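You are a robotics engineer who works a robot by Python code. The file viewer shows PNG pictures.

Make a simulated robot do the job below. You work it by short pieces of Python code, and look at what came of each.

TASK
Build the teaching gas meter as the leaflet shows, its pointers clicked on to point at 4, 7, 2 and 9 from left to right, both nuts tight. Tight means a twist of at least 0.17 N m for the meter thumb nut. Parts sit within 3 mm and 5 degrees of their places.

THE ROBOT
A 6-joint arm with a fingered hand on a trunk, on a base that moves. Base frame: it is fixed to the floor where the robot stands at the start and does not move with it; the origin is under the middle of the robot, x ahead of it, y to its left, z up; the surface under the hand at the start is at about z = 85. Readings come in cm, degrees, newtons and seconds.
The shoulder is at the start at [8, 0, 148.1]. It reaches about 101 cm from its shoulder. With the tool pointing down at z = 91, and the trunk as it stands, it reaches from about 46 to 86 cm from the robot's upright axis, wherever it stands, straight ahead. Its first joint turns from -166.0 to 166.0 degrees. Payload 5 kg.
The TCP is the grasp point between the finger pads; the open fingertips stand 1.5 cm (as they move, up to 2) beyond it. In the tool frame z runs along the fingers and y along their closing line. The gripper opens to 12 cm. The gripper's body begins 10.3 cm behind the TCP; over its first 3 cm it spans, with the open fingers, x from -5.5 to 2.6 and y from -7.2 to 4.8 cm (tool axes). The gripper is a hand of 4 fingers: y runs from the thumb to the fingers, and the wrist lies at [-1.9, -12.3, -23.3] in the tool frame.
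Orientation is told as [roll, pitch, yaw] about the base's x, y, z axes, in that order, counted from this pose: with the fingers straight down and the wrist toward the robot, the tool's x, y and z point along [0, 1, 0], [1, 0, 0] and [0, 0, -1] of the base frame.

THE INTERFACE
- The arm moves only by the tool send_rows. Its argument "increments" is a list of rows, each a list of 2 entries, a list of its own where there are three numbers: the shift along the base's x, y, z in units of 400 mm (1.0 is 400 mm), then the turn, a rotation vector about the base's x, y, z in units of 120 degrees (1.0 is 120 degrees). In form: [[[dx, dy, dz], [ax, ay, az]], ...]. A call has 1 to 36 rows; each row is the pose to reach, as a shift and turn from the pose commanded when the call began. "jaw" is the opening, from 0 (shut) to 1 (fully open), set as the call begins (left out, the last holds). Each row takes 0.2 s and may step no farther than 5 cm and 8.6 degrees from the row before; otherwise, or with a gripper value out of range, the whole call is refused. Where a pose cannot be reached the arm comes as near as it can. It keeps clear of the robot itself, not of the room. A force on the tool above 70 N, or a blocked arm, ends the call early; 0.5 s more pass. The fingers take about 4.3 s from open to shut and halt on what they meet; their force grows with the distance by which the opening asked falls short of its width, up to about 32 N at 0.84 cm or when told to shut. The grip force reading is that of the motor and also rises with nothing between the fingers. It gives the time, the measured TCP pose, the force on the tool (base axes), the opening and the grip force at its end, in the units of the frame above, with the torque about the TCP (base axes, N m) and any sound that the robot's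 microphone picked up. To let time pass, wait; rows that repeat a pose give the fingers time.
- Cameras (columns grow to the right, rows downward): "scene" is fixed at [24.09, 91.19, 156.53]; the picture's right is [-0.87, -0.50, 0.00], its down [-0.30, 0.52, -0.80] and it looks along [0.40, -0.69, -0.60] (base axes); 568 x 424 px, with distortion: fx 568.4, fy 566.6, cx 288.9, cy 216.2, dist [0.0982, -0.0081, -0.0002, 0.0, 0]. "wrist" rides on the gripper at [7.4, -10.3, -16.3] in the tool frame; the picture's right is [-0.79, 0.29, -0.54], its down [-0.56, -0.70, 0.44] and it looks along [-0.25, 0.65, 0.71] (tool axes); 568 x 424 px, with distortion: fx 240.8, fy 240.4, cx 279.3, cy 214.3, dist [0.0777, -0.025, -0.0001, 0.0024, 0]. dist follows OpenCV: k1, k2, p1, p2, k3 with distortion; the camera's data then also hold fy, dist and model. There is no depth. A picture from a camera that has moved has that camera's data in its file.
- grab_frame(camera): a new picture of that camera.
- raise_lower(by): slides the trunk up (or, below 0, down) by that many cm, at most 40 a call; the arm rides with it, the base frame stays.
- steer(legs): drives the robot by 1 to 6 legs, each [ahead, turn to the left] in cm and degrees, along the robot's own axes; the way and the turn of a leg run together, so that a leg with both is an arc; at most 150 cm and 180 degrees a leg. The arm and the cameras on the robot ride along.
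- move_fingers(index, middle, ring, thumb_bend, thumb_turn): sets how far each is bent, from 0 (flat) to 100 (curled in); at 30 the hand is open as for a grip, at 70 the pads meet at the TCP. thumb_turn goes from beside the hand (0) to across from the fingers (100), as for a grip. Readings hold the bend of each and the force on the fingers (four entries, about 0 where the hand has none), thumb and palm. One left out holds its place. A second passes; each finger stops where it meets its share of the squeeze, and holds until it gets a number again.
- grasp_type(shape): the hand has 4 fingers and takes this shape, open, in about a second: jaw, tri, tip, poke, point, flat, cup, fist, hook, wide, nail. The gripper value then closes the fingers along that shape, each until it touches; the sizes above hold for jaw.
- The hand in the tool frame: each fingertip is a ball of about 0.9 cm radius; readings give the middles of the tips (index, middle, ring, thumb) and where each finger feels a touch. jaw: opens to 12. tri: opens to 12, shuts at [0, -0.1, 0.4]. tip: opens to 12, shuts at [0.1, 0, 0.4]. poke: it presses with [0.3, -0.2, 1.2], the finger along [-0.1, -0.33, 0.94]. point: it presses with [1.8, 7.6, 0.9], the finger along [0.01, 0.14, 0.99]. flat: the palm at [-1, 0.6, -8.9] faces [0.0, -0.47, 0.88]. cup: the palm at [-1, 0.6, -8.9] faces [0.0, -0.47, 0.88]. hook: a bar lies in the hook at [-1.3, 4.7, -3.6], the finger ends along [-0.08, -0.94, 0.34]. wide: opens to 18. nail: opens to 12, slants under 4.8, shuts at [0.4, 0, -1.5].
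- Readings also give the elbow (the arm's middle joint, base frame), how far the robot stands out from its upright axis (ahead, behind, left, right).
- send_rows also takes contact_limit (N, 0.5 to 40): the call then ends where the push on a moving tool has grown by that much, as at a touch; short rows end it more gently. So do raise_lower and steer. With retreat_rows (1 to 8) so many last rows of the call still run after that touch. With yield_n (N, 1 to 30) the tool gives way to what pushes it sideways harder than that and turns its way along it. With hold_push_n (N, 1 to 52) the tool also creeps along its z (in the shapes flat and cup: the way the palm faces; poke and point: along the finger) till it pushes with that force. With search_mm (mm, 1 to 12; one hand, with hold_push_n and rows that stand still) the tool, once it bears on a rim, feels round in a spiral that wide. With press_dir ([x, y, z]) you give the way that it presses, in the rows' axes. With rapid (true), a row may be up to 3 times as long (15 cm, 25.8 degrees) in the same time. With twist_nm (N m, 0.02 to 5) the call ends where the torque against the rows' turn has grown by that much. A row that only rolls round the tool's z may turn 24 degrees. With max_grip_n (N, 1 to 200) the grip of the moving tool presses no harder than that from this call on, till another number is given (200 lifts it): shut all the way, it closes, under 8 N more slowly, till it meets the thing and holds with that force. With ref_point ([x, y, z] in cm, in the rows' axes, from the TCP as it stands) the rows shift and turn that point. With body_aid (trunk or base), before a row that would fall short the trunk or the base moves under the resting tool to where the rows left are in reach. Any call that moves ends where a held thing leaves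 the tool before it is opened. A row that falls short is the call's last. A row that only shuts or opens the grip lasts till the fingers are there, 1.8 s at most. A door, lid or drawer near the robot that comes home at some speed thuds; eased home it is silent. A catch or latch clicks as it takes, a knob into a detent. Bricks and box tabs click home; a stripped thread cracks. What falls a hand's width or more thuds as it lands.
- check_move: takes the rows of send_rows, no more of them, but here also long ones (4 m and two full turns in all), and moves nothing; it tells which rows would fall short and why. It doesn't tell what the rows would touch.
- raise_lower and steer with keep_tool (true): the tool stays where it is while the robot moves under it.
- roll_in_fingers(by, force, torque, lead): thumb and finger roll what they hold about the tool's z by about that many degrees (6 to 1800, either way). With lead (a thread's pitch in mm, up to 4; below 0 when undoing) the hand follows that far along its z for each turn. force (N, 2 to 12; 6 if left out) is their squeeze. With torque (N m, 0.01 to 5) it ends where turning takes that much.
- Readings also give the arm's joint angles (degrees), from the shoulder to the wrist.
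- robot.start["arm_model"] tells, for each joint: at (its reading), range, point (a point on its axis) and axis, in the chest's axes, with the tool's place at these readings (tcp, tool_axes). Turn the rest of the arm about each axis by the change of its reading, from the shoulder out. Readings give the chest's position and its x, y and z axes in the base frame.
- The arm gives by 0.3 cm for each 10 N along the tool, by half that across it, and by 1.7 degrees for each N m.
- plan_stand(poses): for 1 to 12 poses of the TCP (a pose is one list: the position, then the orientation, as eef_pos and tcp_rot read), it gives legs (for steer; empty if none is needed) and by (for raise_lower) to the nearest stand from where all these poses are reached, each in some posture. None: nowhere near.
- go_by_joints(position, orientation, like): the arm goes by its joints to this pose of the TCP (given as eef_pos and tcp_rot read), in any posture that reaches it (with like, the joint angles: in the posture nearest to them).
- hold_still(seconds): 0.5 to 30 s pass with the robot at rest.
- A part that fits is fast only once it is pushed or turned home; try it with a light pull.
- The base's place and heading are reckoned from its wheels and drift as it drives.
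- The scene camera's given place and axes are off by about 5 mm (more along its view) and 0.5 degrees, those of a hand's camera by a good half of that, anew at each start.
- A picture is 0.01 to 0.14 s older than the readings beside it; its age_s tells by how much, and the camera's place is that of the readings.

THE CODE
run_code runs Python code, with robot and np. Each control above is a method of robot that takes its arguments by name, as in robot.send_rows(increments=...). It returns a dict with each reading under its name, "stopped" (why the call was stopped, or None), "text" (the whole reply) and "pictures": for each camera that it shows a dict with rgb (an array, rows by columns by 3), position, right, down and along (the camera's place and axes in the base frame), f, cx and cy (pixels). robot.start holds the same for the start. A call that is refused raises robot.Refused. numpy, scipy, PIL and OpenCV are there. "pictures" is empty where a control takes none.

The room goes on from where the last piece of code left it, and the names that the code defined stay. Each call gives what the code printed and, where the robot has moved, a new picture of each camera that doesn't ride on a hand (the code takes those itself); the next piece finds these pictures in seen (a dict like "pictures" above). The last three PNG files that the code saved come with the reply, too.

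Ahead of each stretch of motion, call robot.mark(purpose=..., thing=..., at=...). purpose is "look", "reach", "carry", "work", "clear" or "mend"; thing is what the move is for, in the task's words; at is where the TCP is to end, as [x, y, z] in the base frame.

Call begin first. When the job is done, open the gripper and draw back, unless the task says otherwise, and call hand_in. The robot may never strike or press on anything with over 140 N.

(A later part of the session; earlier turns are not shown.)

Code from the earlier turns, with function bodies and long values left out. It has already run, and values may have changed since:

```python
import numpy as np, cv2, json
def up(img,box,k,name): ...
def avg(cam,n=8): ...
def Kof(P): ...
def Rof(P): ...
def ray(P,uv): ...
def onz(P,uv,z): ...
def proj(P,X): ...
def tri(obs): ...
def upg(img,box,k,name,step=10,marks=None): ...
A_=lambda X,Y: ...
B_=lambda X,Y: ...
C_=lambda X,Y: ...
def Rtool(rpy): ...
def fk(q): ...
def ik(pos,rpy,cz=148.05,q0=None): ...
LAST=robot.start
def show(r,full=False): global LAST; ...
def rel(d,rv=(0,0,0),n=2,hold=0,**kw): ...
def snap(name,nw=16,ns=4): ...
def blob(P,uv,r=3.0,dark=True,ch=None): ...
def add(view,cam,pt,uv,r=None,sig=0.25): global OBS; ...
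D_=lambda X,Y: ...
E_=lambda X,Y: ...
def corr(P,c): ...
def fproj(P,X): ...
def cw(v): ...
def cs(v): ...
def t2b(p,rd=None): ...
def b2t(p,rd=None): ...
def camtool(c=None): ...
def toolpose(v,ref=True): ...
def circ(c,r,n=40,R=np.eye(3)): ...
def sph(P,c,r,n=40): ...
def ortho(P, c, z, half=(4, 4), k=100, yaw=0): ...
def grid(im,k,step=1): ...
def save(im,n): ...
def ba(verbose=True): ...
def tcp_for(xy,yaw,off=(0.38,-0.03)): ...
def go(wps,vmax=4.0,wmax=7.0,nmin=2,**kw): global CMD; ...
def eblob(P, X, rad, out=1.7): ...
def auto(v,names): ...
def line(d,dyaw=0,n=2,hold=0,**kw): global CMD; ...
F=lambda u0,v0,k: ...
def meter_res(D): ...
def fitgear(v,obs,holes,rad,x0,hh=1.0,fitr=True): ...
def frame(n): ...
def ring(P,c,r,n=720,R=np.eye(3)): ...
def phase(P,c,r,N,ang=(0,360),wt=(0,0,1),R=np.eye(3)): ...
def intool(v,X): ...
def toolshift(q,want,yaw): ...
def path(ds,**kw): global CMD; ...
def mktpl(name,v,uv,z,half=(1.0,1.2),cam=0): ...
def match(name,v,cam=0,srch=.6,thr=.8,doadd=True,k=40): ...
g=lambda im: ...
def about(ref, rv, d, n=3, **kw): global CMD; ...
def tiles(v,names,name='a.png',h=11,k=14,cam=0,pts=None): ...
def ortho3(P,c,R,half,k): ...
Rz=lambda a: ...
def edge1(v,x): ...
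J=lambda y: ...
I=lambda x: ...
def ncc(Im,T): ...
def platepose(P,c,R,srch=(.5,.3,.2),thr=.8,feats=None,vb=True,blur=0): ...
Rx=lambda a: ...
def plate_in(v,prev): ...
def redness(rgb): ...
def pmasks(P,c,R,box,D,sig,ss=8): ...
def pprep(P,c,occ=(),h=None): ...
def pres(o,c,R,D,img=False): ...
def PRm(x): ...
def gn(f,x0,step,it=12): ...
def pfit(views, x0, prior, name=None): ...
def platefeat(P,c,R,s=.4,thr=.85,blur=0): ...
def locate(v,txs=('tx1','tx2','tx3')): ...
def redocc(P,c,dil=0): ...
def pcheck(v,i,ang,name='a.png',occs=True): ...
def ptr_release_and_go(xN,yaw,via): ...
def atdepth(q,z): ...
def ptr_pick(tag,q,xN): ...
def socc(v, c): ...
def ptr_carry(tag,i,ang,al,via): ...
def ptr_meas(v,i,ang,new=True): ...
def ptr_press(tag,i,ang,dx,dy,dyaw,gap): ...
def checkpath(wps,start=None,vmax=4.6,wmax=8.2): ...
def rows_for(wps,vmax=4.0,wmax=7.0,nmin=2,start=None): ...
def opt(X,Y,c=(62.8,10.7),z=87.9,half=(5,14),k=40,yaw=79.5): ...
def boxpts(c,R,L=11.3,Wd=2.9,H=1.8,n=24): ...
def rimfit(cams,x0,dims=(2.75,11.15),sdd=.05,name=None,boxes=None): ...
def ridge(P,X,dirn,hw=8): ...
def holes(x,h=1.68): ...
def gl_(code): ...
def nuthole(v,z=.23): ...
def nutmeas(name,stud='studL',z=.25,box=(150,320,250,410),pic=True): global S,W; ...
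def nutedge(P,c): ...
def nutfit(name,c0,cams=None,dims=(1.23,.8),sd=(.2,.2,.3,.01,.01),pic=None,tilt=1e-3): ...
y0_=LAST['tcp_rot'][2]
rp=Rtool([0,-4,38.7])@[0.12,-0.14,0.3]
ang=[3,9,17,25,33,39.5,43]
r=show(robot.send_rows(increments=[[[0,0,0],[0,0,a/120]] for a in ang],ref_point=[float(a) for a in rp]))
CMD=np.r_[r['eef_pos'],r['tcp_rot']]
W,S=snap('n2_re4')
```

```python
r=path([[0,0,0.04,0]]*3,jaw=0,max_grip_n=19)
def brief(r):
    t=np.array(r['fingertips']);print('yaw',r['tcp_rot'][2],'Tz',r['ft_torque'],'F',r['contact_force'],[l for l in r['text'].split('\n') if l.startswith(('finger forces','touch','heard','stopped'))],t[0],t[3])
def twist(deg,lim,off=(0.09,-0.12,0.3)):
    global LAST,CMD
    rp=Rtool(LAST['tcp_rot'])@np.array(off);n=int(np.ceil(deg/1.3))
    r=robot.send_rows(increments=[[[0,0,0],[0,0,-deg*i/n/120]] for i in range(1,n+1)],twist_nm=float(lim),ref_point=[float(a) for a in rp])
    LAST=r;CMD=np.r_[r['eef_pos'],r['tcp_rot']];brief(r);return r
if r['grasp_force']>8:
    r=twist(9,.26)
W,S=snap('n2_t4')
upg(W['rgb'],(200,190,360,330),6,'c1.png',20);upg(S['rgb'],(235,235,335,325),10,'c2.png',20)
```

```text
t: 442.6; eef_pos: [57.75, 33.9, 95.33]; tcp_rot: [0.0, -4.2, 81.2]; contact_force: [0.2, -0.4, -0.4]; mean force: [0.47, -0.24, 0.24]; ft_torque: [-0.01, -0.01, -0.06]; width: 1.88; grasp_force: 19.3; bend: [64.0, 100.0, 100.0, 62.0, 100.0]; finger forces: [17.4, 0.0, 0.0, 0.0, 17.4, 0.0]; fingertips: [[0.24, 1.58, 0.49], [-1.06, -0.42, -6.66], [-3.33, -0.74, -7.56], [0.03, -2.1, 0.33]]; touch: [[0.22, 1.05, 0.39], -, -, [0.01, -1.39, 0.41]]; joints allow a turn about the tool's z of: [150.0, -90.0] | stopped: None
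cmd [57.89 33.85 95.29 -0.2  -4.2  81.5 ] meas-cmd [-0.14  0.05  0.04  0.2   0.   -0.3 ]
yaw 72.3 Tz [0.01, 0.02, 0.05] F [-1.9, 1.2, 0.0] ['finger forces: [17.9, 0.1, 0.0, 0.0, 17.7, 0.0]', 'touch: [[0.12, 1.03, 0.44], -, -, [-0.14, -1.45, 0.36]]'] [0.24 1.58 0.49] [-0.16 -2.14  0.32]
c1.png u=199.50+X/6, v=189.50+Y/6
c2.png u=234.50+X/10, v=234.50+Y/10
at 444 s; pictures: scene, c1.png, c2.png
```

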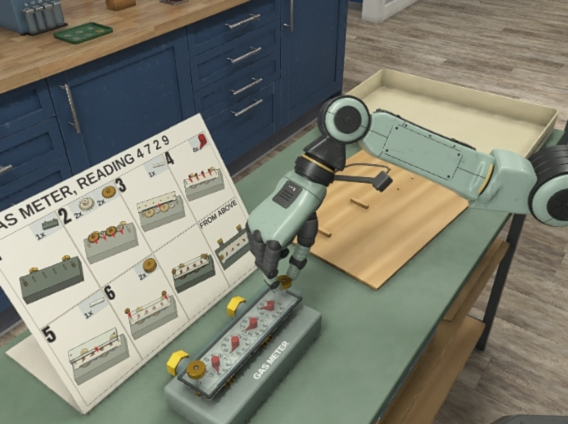

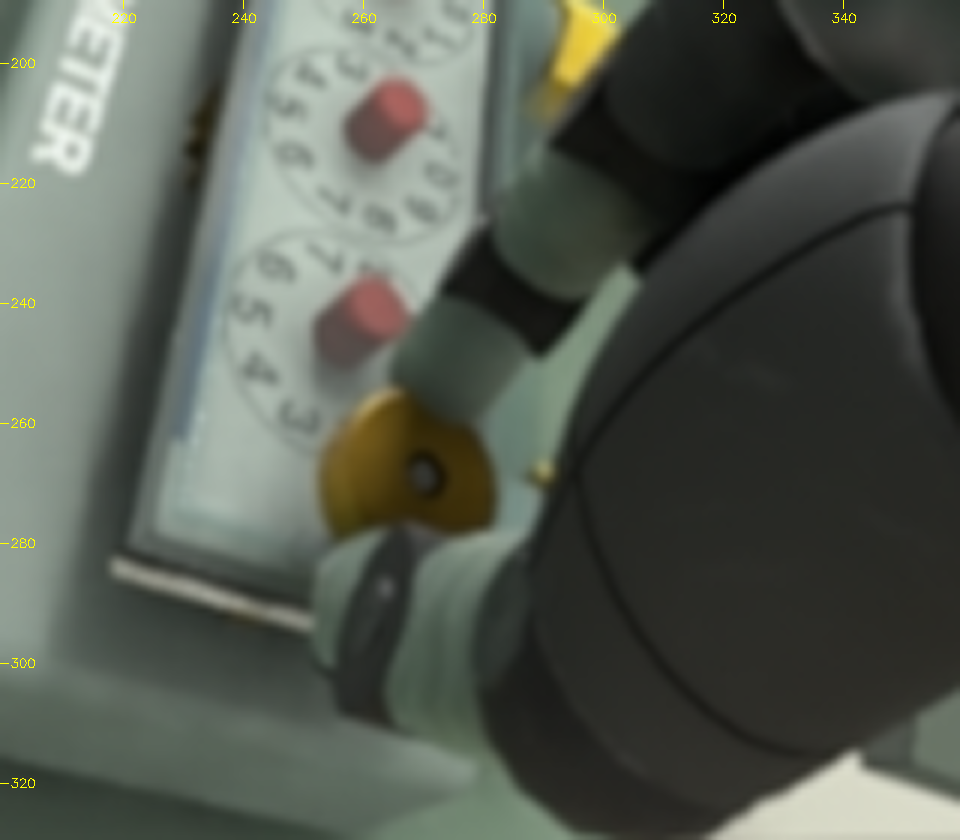

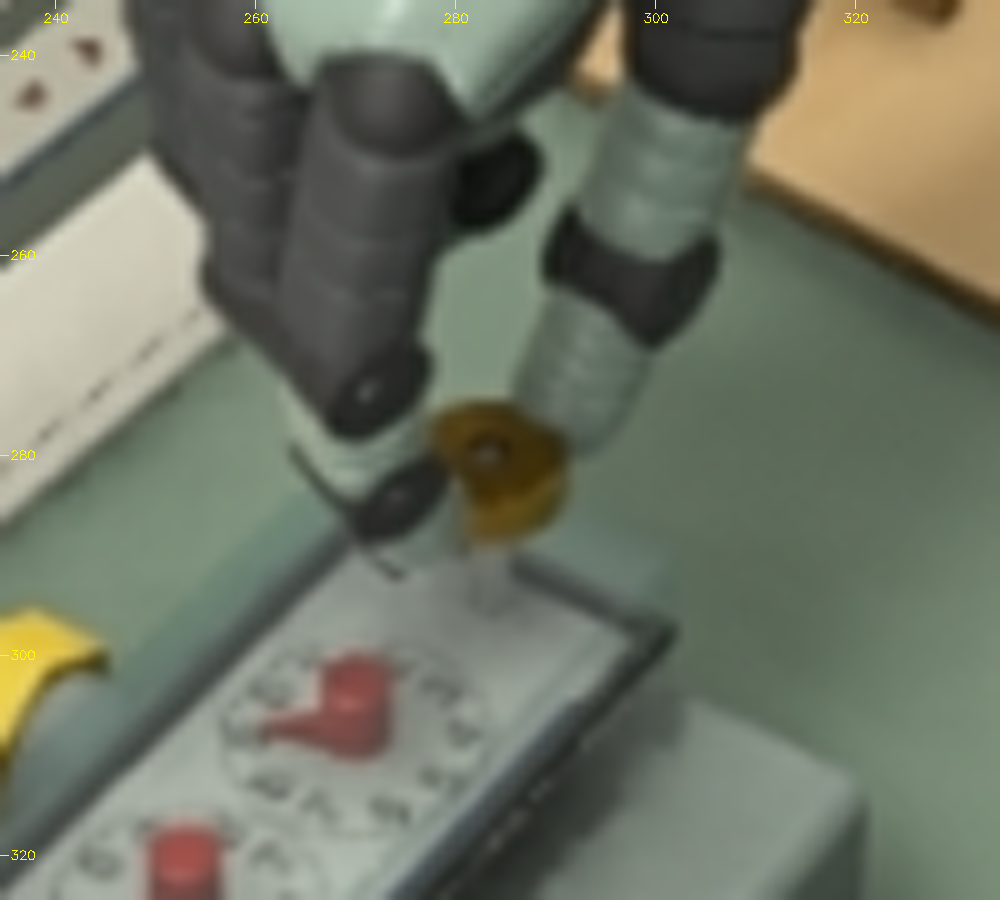

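```python
r=twist(10,.21)
if not r['stopped'] and r['ft_torque'][2]<.24:
    r=twist(10,max(.05,.26-r['ft_torque'][2]))
W,S=snap('n2_t5',4,2)
upg(W['rgb'],(200,190,360,330),6,'c1.png',20);upg(S['rgb'],(235,235,335,325),10,'c2.png',20)
```

```text
yaw 62.6 Tz [-0.01, -0.02, 0.11] F [-0.4, 1.5, 0.3] ['finger forces: [18.4, 0.1, 0.1, 0.0, 17.7, 0.0]', 'touch: [[0.17, 1.14, 0.57], -, -, [-0.03, -1.25, 0.4]]'] [0.28 1.47 0.53] [-0.16 -1.98  0.3 ]
yaw 52.9 Tz [-0.01, -0.01, 0.16] F [1.4, -0.7, 1.5] ['finger forces: [18.9, 0.0, 0.1, 0.0, 18.8, 0.1]', 'touch: [[0.18, 1.08, 0.55], -, -, [0.0, -1.35, 0.34]]'] [0.15 1.55 0.52] [ 0.03 -2.08  0.32]
c1.png u=199.50+X/6, v=189.50+Y/6
c2.png u=234.50+X/10, v=234.50+Y/10
at 448 s; pictures: scene, c1.png, c2.png
```

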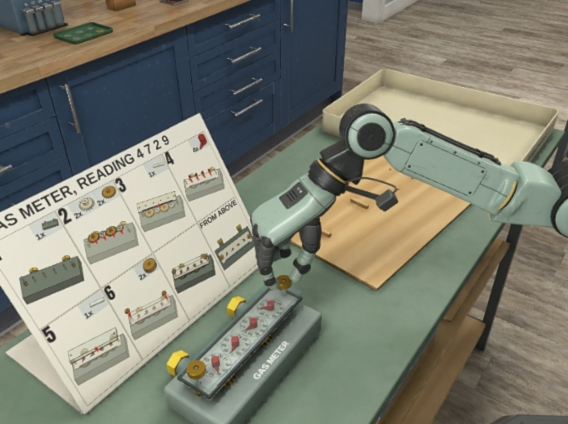

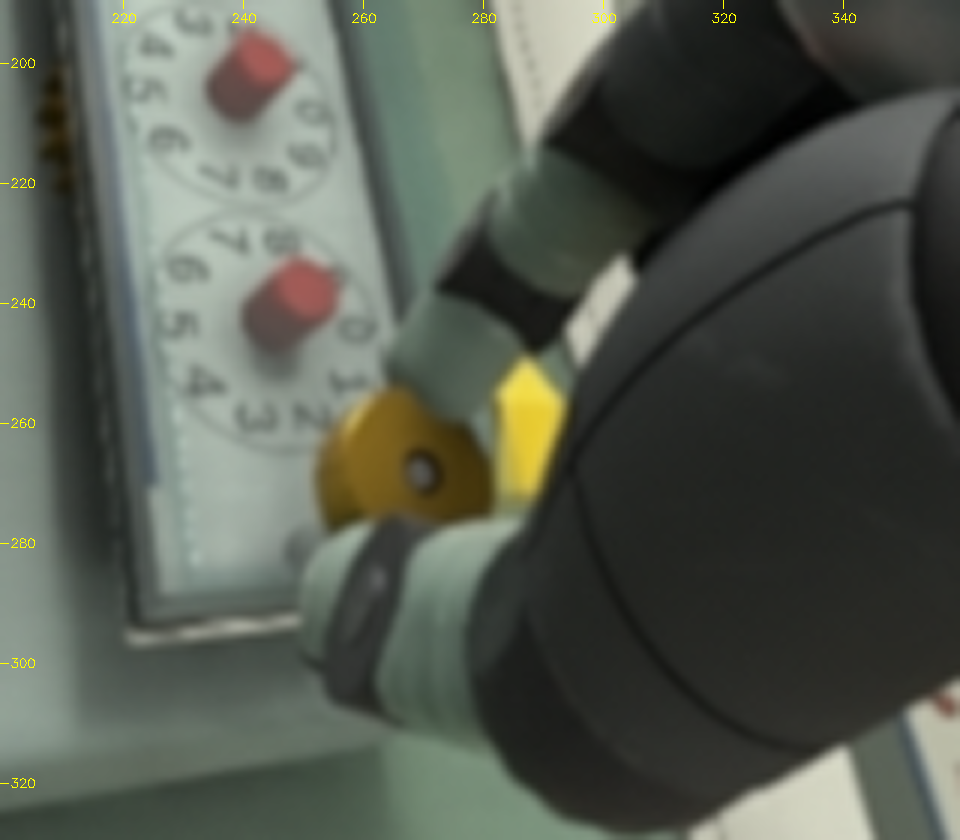

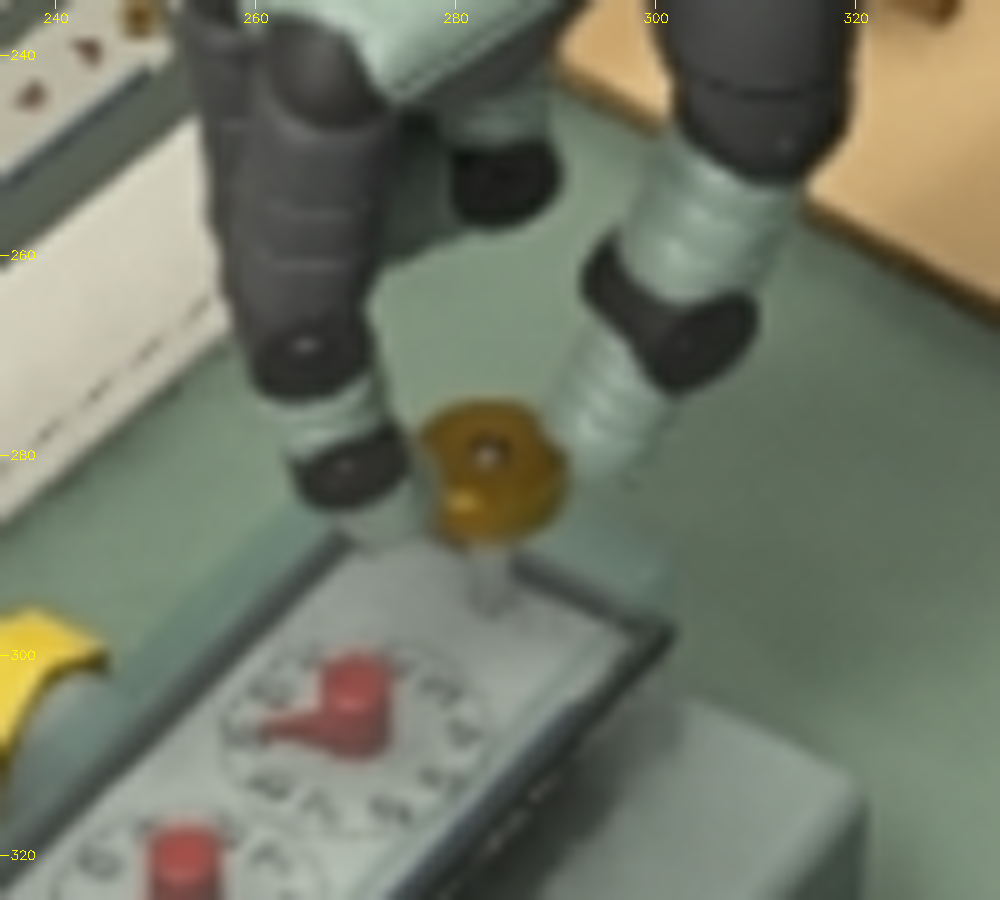

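```python
r=twist(14,.11)
W,S=snap('n2_t6',4,2)
upg(W['rgb'],(200,190,360,330),6,'c1.png',20);upg(S['rgb'],(235,235,335,325),10,'c2.png',20)
```

```text
yaw 38.8 Tz [-0.02, 0.04, 0.24] F [0.1, -0.3, 1.4] ['finger forces: [18.4, 0.0, 0.0, 0.0, 18.8, 0.0]', 'touch: [[0.23, 1.05, 0.44], -, -, [0.21, -1.43, 0.37]]'] [0.15 1.55 0.52] [ 0.11 -2.13  0.28]
c1.png u=199.50+X/6, v=189.50+Y/6
c2.png u=234.50+X/10, v=234.50+Y/10
at 451 s; pictures: scene, c1.png, c2.png
```

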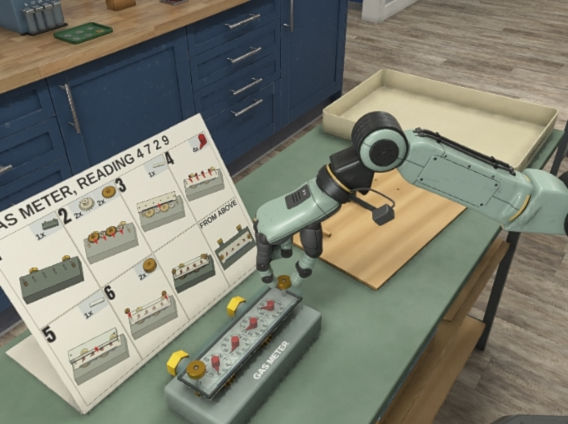

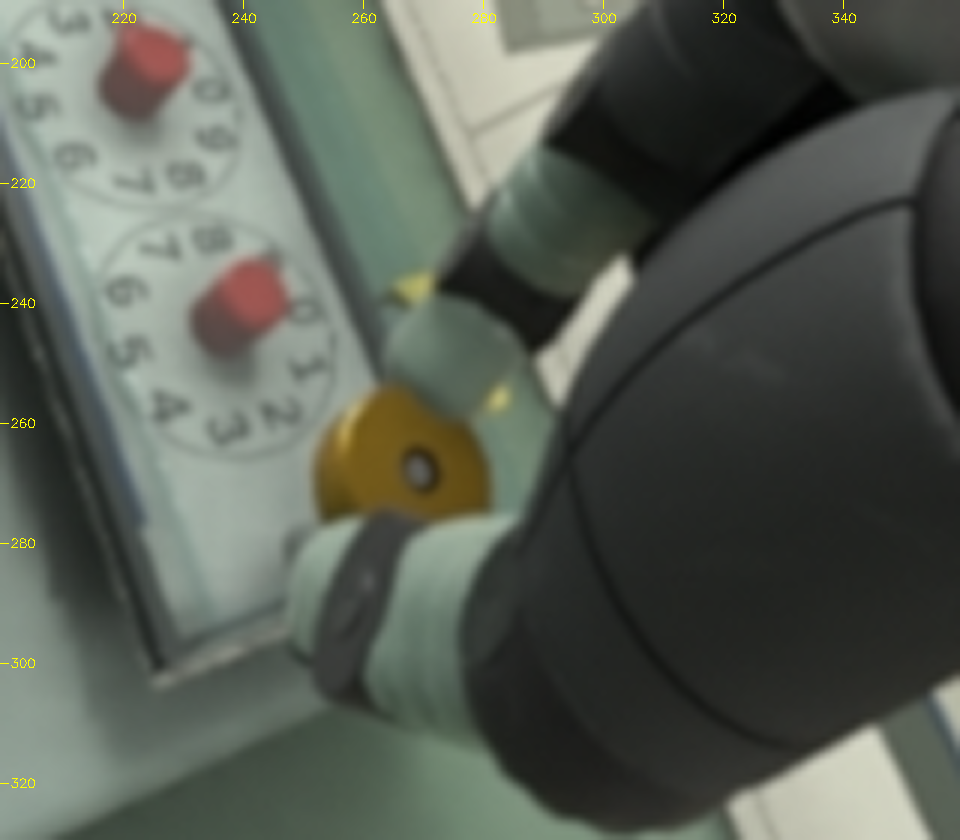

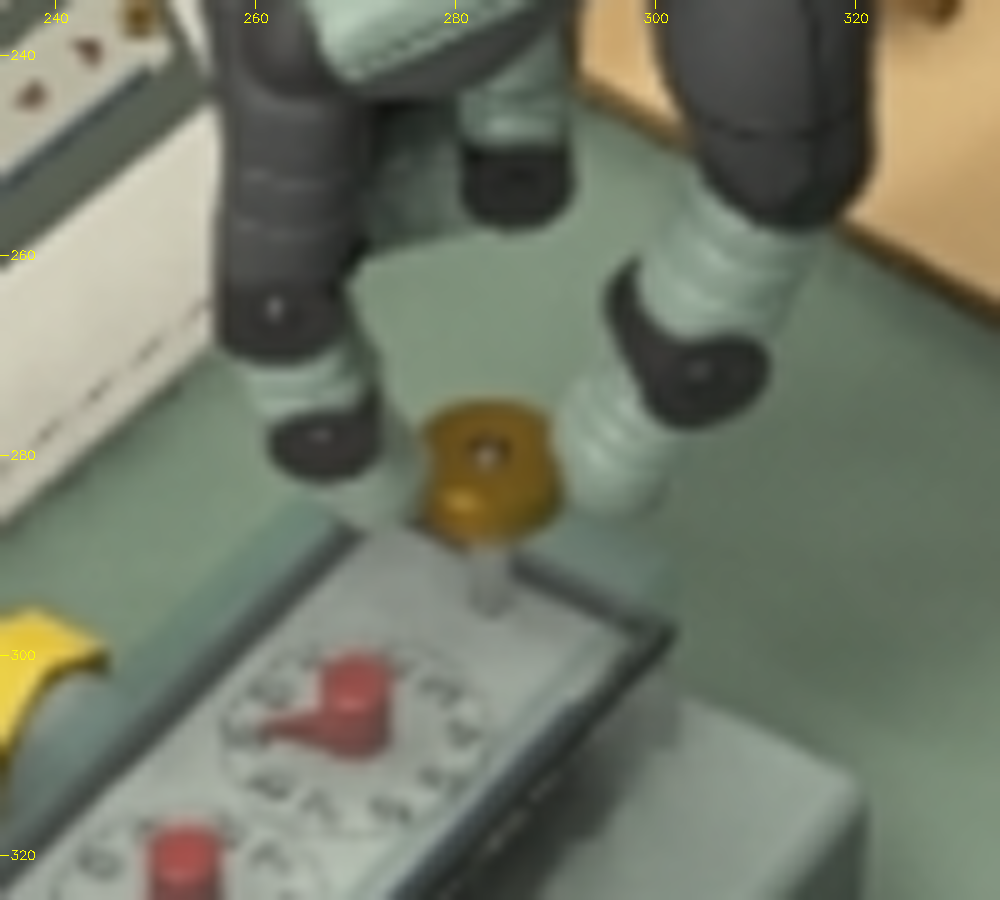

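```python
rp=Rtool(LAST['tcp_rot'])@np.array((0.12,-0.2,0.3))
r=robot.send_rows(increments=[[[0,0,0],[0,0,a/120]] for a in (2.5,5)],ref_point=[float(a) for a in rp])
LAST=r;CMD=np.r_[r['eef_pos'],r['tcp_rot']];brief(r)
W,S=snap('n2_t7',4,2)
upg(W['rgb'],(200,190,360,330),6,'c1.png',20);upg(S['rgb'],(235,235,335,325),10,'c2.png',20)
```

```text
yaw 43.6 Tz [-0.03, 0.0, 0.17] F [1.4, 0.1, -1.1] ['finger forces: [17.2, 0.0, 0.1, 0.0, 16.8, 0.1]', 'touch: [[0.17, 1.11, 0.54], -, -, [0.35, -1.41, 0.4]]'] [0.15 1.55 0.52] [ 0.32 -2.13  0.41]
c1.png u=199.50+X/6, v=189.50+Y/6
c2.png u=234.50+X/10, v=234.50+Y/10
at 452 s; pictures: scene, c1.png, c2.png
```

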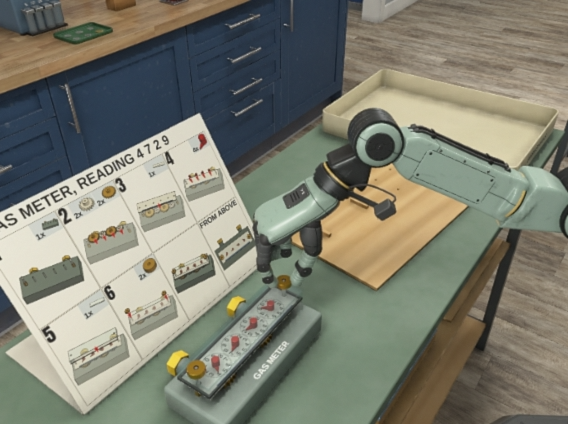

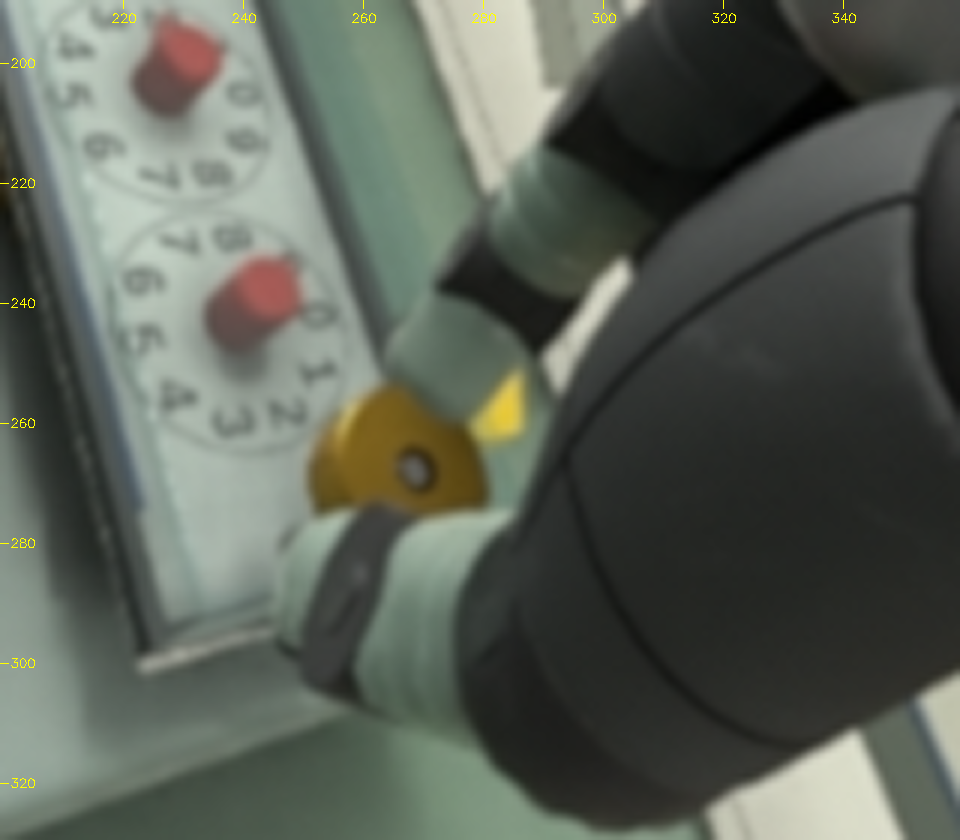

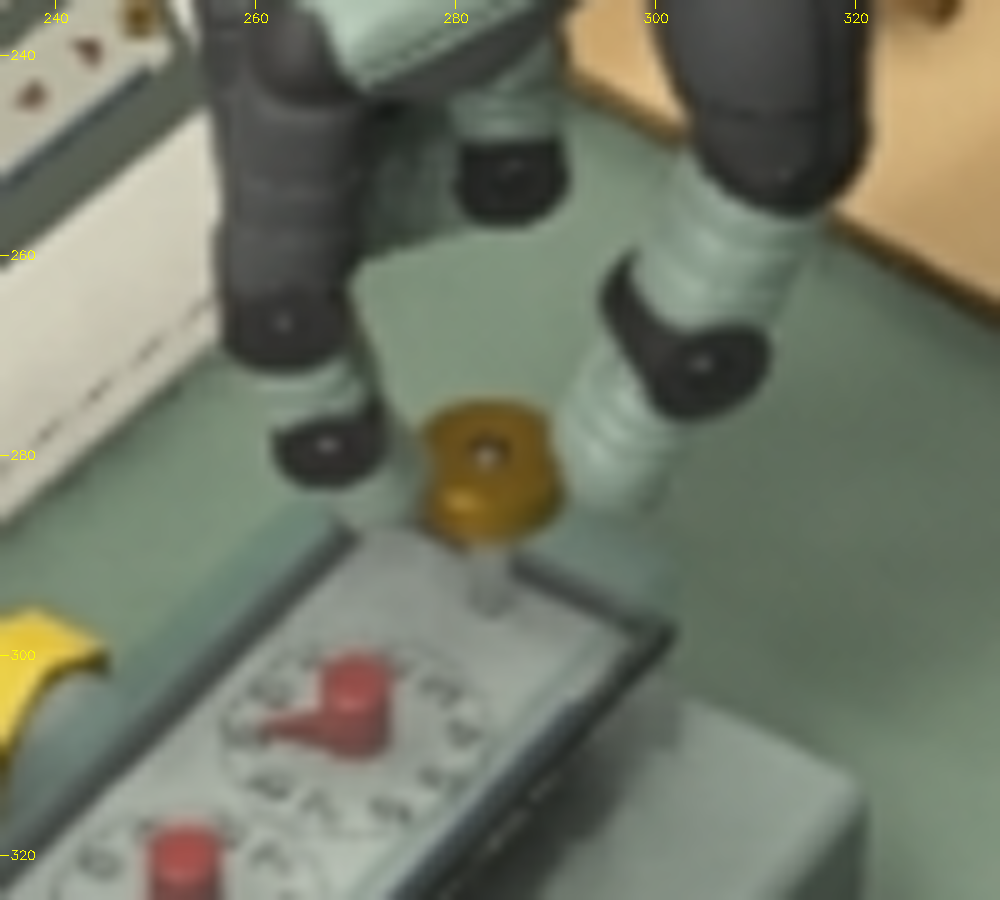

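```python
rp=Rtool(LAST['tcp_rot'])@np.array((0.15,-0.2,0.3))
r=robot.send_rows(increments=[[[0,0,0],[0,0,a/120]] for a in (3.5,7)],ref_point=[float(a) for a in rp])
LAST=r;CMD=np.r_[r['eef_pos'],r['tcp_rot']];brief(r)
W,S=snap('n2_t8',4,2)
upg(W['rgb'],(200,190,360,330),6,'c1.png',20);upg(S['rgb'],(235,235,335,325),10,'c2.png',20)
```

```text
yaw 50.2 Tz [-0.04, 0.02, 0.06] F [2.6, -2.3, -0.1] ['finger forces: [17.3, 0.1, 0.1, 0.1, 16.2, 0.1]', 'touch: [[0.21, 1.12, 0.5], -, -, [0.39, -1.29, 0.38]]'] [0.15 1.55 0.52] [ 0.33 -2.06  0.33]
c1.png u=199.50+X/6, v=189.50+Y/6
c2.png u=234.50+X/10, v=234.50+Y/10
at 452 s; pictures: scene, c1.png, c2.png
```

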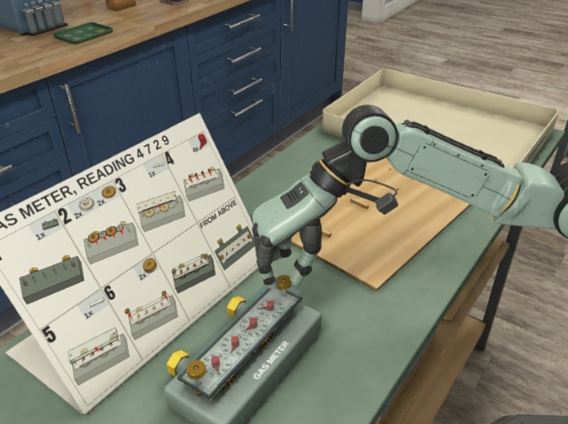

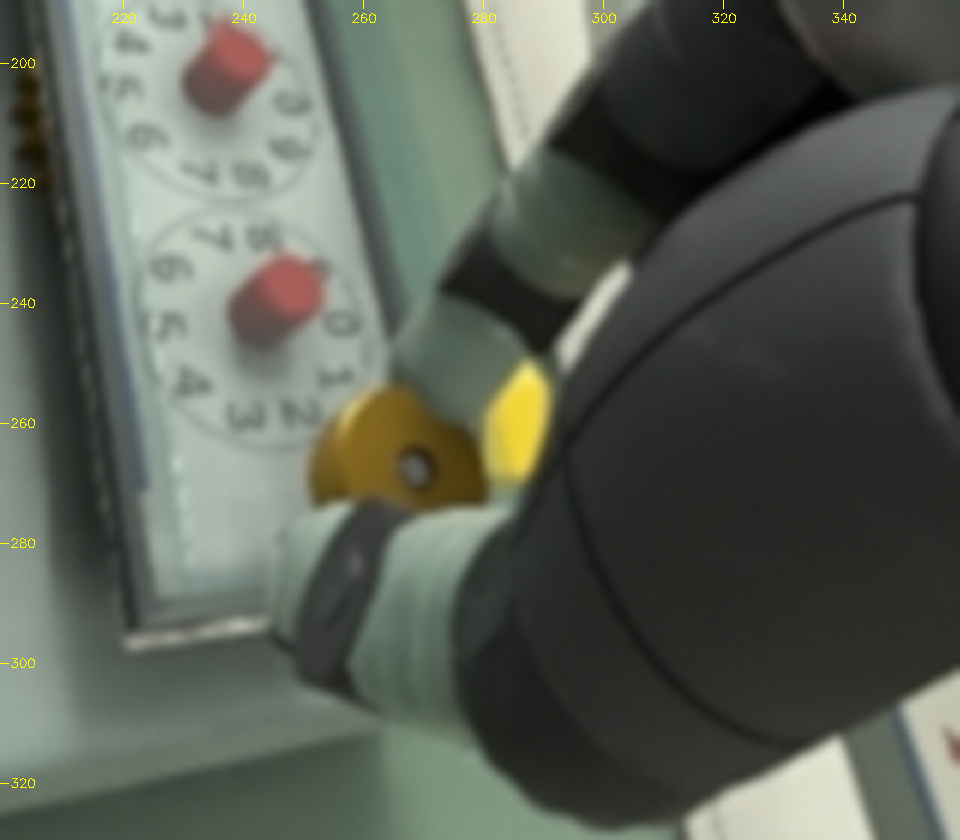

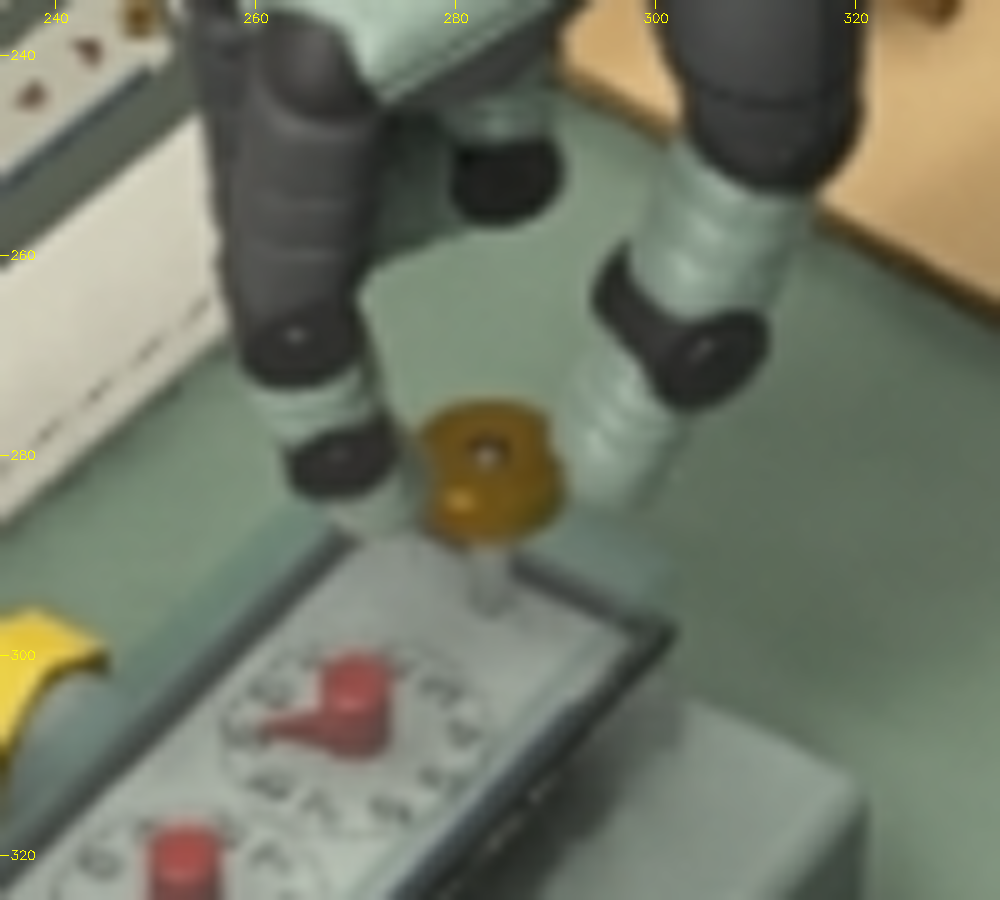

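```python
rp=Rtool(LAST['tcp_rot'])@np.array((0.15,-0.2,0.3))
r=robot.send_rows(increments=[[[0,0,0],[0,0,-a/120]] for a in (3,6,8.5,10.5,12)],ref_point=[float(a) for a in rp],twist_nm=0.3)
LAST=r;CMD=np.r_[r['eef_pos'],r['tcp_rot']];brief(r)
if r['ft_torque'][2]>=.2:
    robot.mark(purpose='clear',thing='second thumb nut',at=[57.8,33.86,99.0])
    r=path([[0,0,.04,0]]*2,jaw=4.2/12)
W,S=snap('n2_t9',4,2)
upg(W['rgb'],(200,190,360,330),6,'c1.png',20);upg(S['rgb'],(235,235,335,325),10,'c2.png',20)
```

```text
yaw 38.8 Tz [-0.01, 0.01, 0.16] F [-0.8, 0.3, 0.6] ['finger forces: [17.8, 0.1, 0.0, 0.1, 18.2, 0.0]', 'touch: [[0.15, 1.11, 0.44], -, -, [0.2, -1.33, 0.4]]'] [0.15 1.55 0.52] [ 0.14 -1.9   0.29]
c1.png u=199.50+X/6, v=189.50+Y/6
c2.png u=234.50+X/10, v=234.50+Y/10
at 454 s; pictures: scene, c1.png, c2.png
```

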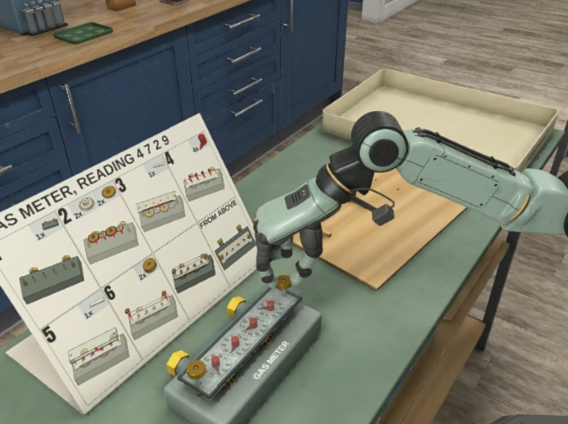

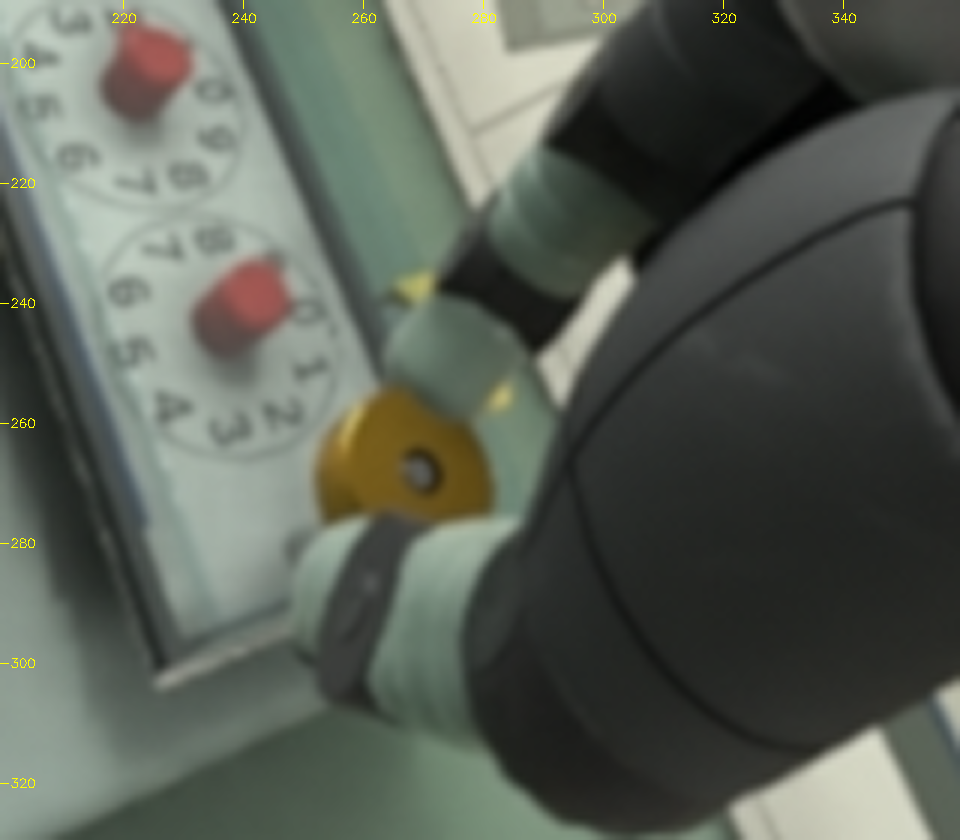

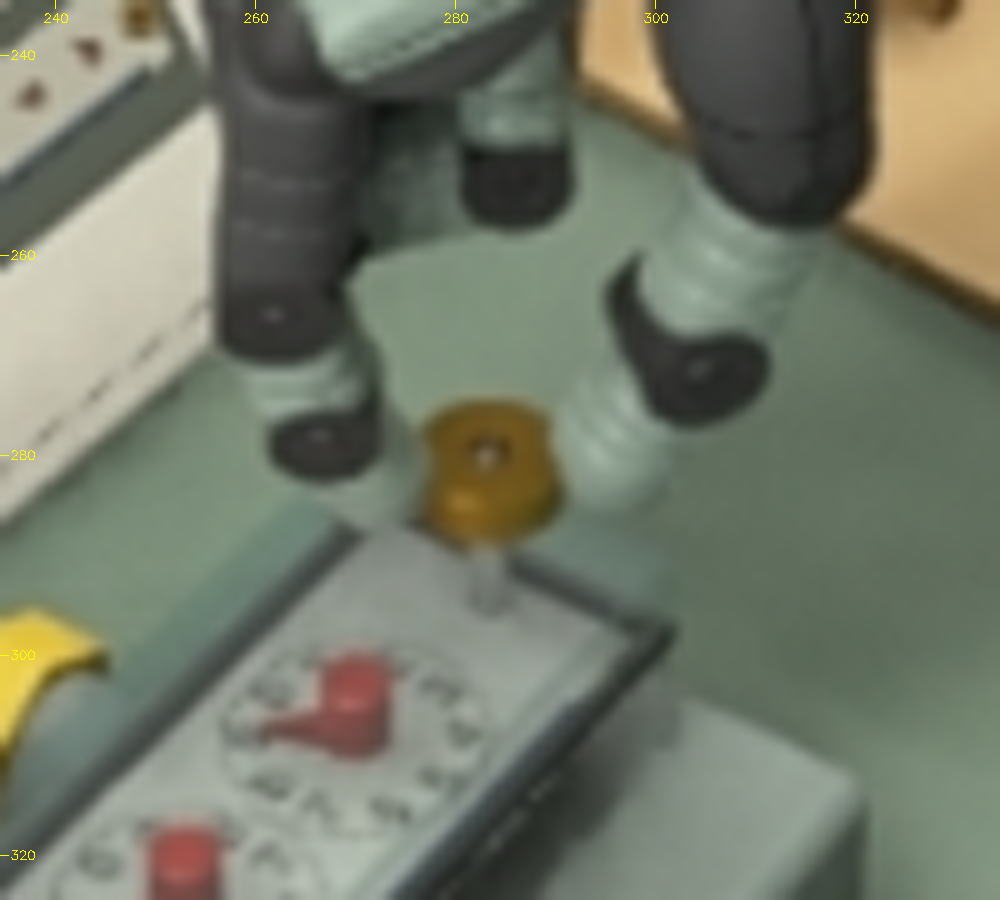

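```python
robot.mark(purpose='work',thing='second thumb nut',at=[57.72,33.88,95.3])
r=path([[0,0,.02,0]]*2,jaw=3.4/12)
rp=Rtool([0,-4,38.7])@[0.12,-0.16,0.3]
r=show(robot.send_rows(increments=[[[0,0,0],[0,0,a/120]] for a in (3,9,17,25,33,41,46,48)],ref_point=[float(a) for a in rp]))
CMD=np.r_[r['eef_pos'],r['tcp_rot']]
W,S=snap('n2_re5',8,2)
upg(W['rgb'],(200,190,360,330),6,'c1.png',20,marks=fproj(camtool(),np.r_[circ([0.08,-0.08,.25],1.2,24),[[0.08,-0.08,.25]]]));upg(S['rgb'],(235,235,335,325),10,'c2.png',20)
```

```text
t: 456.0; eef_pos: [57.95, 33.82, 95.52]; tcp_rot: [-0.1, -3.9, 38.4]; contact_force: [0.3, 0.5, -0.1]; ft_torque: [0.0, 0.03, 0.02]; width: 3.6; grasp_force: 0.1; bend: [58.0, 93.0, 95.0, 58.0, 100.0]; finger forces: [0.0, 0.0, 0.1, 0.1, 0.0, 0.1]; fingertips: [[-0.02, 2.54, 0.51], [-1.13, -0.47, -5.64], [-3.29, -0.78, -6.54], [0.19, -2.77, 0.29]]; joints allow a turn about the tool's z of: [110.0, -150.0] | stopped: None
cmd [57.86 33.81 95.48  0.   -4.   38.8 ] meas-cmd [ 0.09  0.01  0.04 -0.1   0.1  -0.4 ]
t: 458.0; eef_pos: [57.67, 34.05, 95.29]; tcp_rot: [0.0, -4.1, 86.2]; contact_force: [-0.7, 0.6, -1.2]; ft_torque: [0.01, -0.01, -0.01]; width: 3.6; grasp_force: 0.1; bend: [58.0, 93.0, 95.0, 58.0, 100.0]; finger forces: [0.1, 0.0, 0.0, 0.0, 0.0, 0.0]; fingertips: [[-0.02, 2.54, 0.51], [-1.13, -0.47, -5.64], [-3.29, -0.78, -6.54], [0.19, -2.77, 0.29]]; joints allow a turn about the tool's z of: [160.0, -90.0] | stopped: None
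c1.png u=199.50+X/6, v=189.50+Y/6
c2.png u=234.50+X/10, v=234.50+Y/10
at 458 s; pictures: scene, c1.png, c2.png
```

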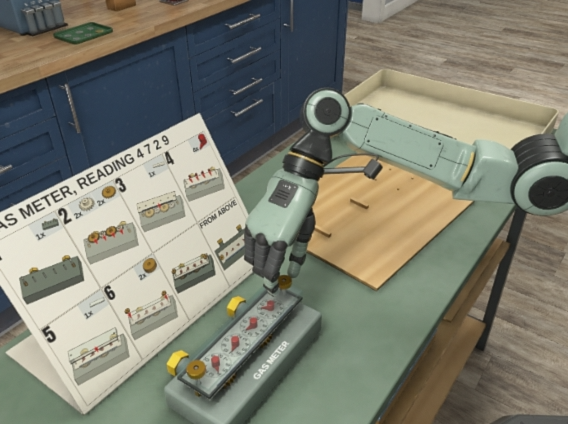

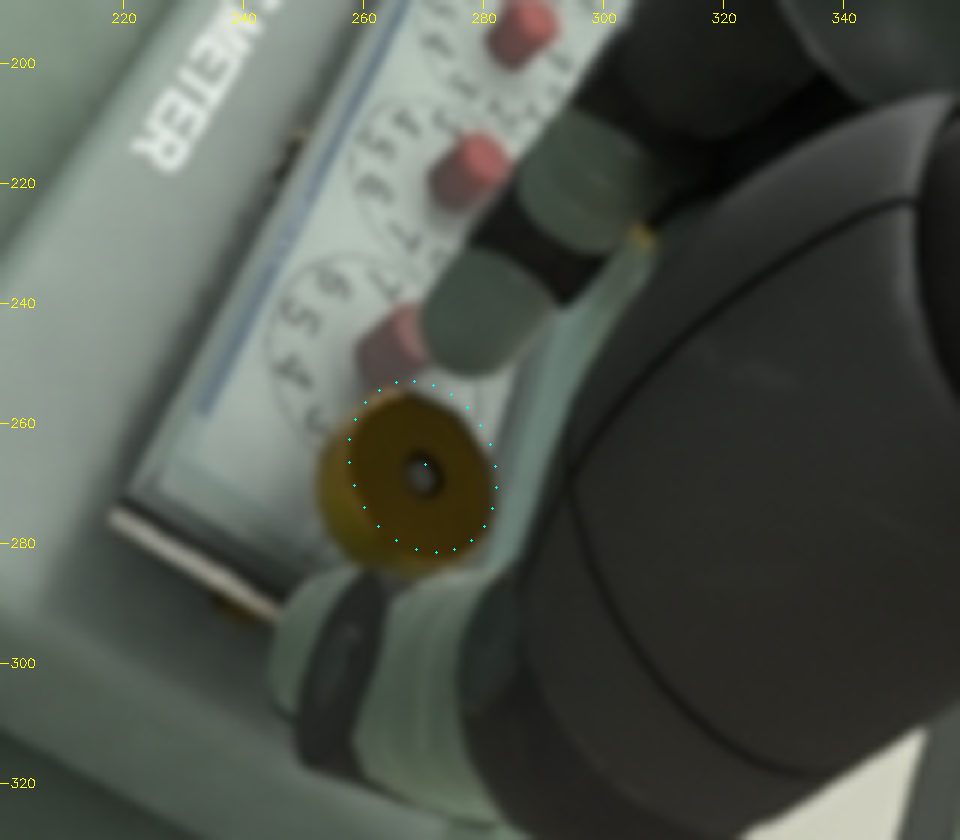

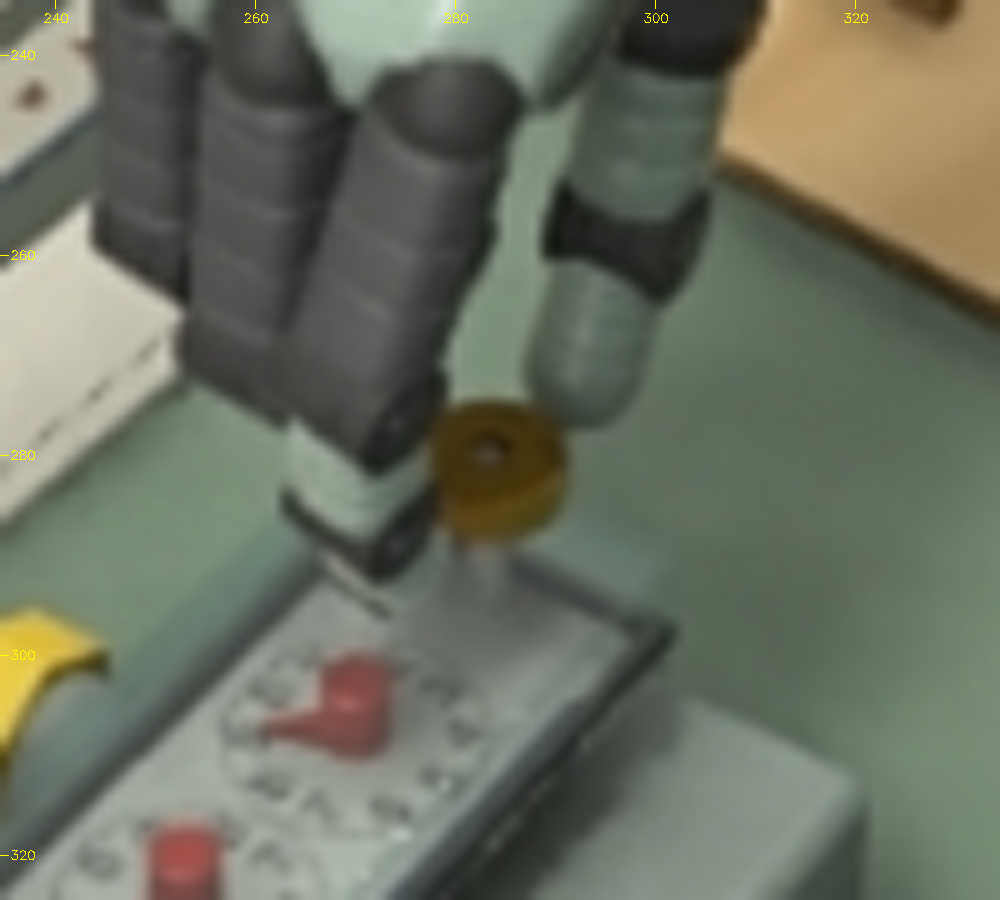

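```python
r=path([[-.01,-.14,0,0]]*3,jaw=0,max_grip_n=21)
def twist2(angs,lim,off=(0.09,-0.1,0.3)):
    global LAST,CMD
    rp=Rtool(LAST['tcp_rot'])@np.array(off)
    r=robot.send_rows(increments=[[[0,0,0],[0,0,-float(a)/120]] for a in angs],twist_nm=float(lim),ref_point=[float(a) for a in rp])
    LAST=r;CMD=np.r_[r['eef_pos'],r['tcp_rot']];print(r['t'],end=' ');brief(r);return r
done_=False
if r['grasp_force']>12:
    r=twist2(np.arange(2,16.1,2),.29)
    if not r['stopped'] and r['ft_torque'][2]<.27:
        r=twist2(np.arange(2,20.1,2),max(.04,.28-r['ft_torque'][2]))
    if r['ft_torque'][2]>=.24:
        robot.mark(purpose='clear',thing='second thumb nut',at=[57.8,33.86,99.0])
        r=path([[0,0,.04,0]]*2,jaw=4.2/12);done_=True
W,S=snap('n2_t10',4,2)
upg(W['rgb'],(200,190,360,330),6,'c1.png',20);upg(S['rgb'],(235,235,335,325),10,'c2.png',20)
```

```text
t: 459.0; eef_pos: [57.79, 33.82, 95.35]; tcp_rot: [0.0, -4.1, 86.1]; contact_force: [0.0, 1.2, 0.3]; mean force: [0.13, -0.33, 0.5]; ft_torque: [0.0, -0.04, 0.02]; width: 2.18; grasp_force: 15.2; bend: [62.0, 93.0, 95.0, 62.0, 100.0]; finger forces: [1.2, 0.0, 0.0, 0.0, 0.4, 0.0]; fingertips: [[0.09, 2.0, 0.43], [-1.0, -0.44, -5.6], [-3.29, -0.78, -6.54], [-0.03, -2.25, 0.42]]; touch: [[0.21, 1.1, 0.53], -, -, [0.02, -1.4, 0.38]]; joints allow a turn about the tool's z of: [160.0, -90.0] | stopped: None
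cmd [57.66 33.91 95.29  0.   -4.1  86.2 ] meas-cmd [ 0.13 -0.09  0.06  0.    0.   -0.1 ]
461.0 yaw 70.6 Tz [0.04, -0.02, 0.07] F [1.7, 0.3, -0.3] ['finger forces: [19.4, 0.1, 0.0, 0.0, 17.6, 0.0]', 'touch: [[0.23, 1.21, 0.43], -, -, [-0.07, -1.14, 0.21]]'] [0.32 1.79 0.49] [-0.08 -1.94  0.26]
464.4 yaw 55.5 Tz [-0.04, 0.01, 0.25] F [0.3, -0.6, -0.3] ['finger forces: [21.0, 0.1, 0.1, 0.0, 21.2, 0.1]', 'touch: [[0.18, 1.23, 0.44], -, -, [0.27, -1.25, 0.32]]', 'stopped in row 9: the torque grew by the amount asked; the commanded pose is now the measured one'] [0.32 1.79 0.49] [ 0.14 -1.91  0.45]
t: 466.2; eef_pos: [57.83, 33.74, 95.35]; tcp_rot: [-0.2, -4.1, 55.2]; contact_force: [0.3, 0.4, -0.8]; ft_torque: [-0.02, 0.0, 0.05]; width: 4.4; grasp_force: 0.1; bend: [55.0, 93.0, 95.0, 56.0, 100.0]; finger forces: [0.0, 0.0, 0.1, 0.1, 0.0, 0.1]; fingertips: [[0.06, 3.13, 0.53], [-1.06, -0.45, -5.56], [-3.32, -0.8, -6.65], [0.03, -3.21, 0.41]]; joints allow a turn about the tool's z of: [130.0, -130.0] | stopped: None
cmd [57.87 33.7  95.38 -0.3  -4.1  55.5 ] meas-cmd [-0.04  0.04 -0.03  0.1   0.   -0.3 ]
c1.png u=199.50+X/6, v=189.50+Y/6
c2.png u=234.50+X/10, v=234.50+Y/10
at 466 s; pictures: scene, c1.png, c2.png
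```

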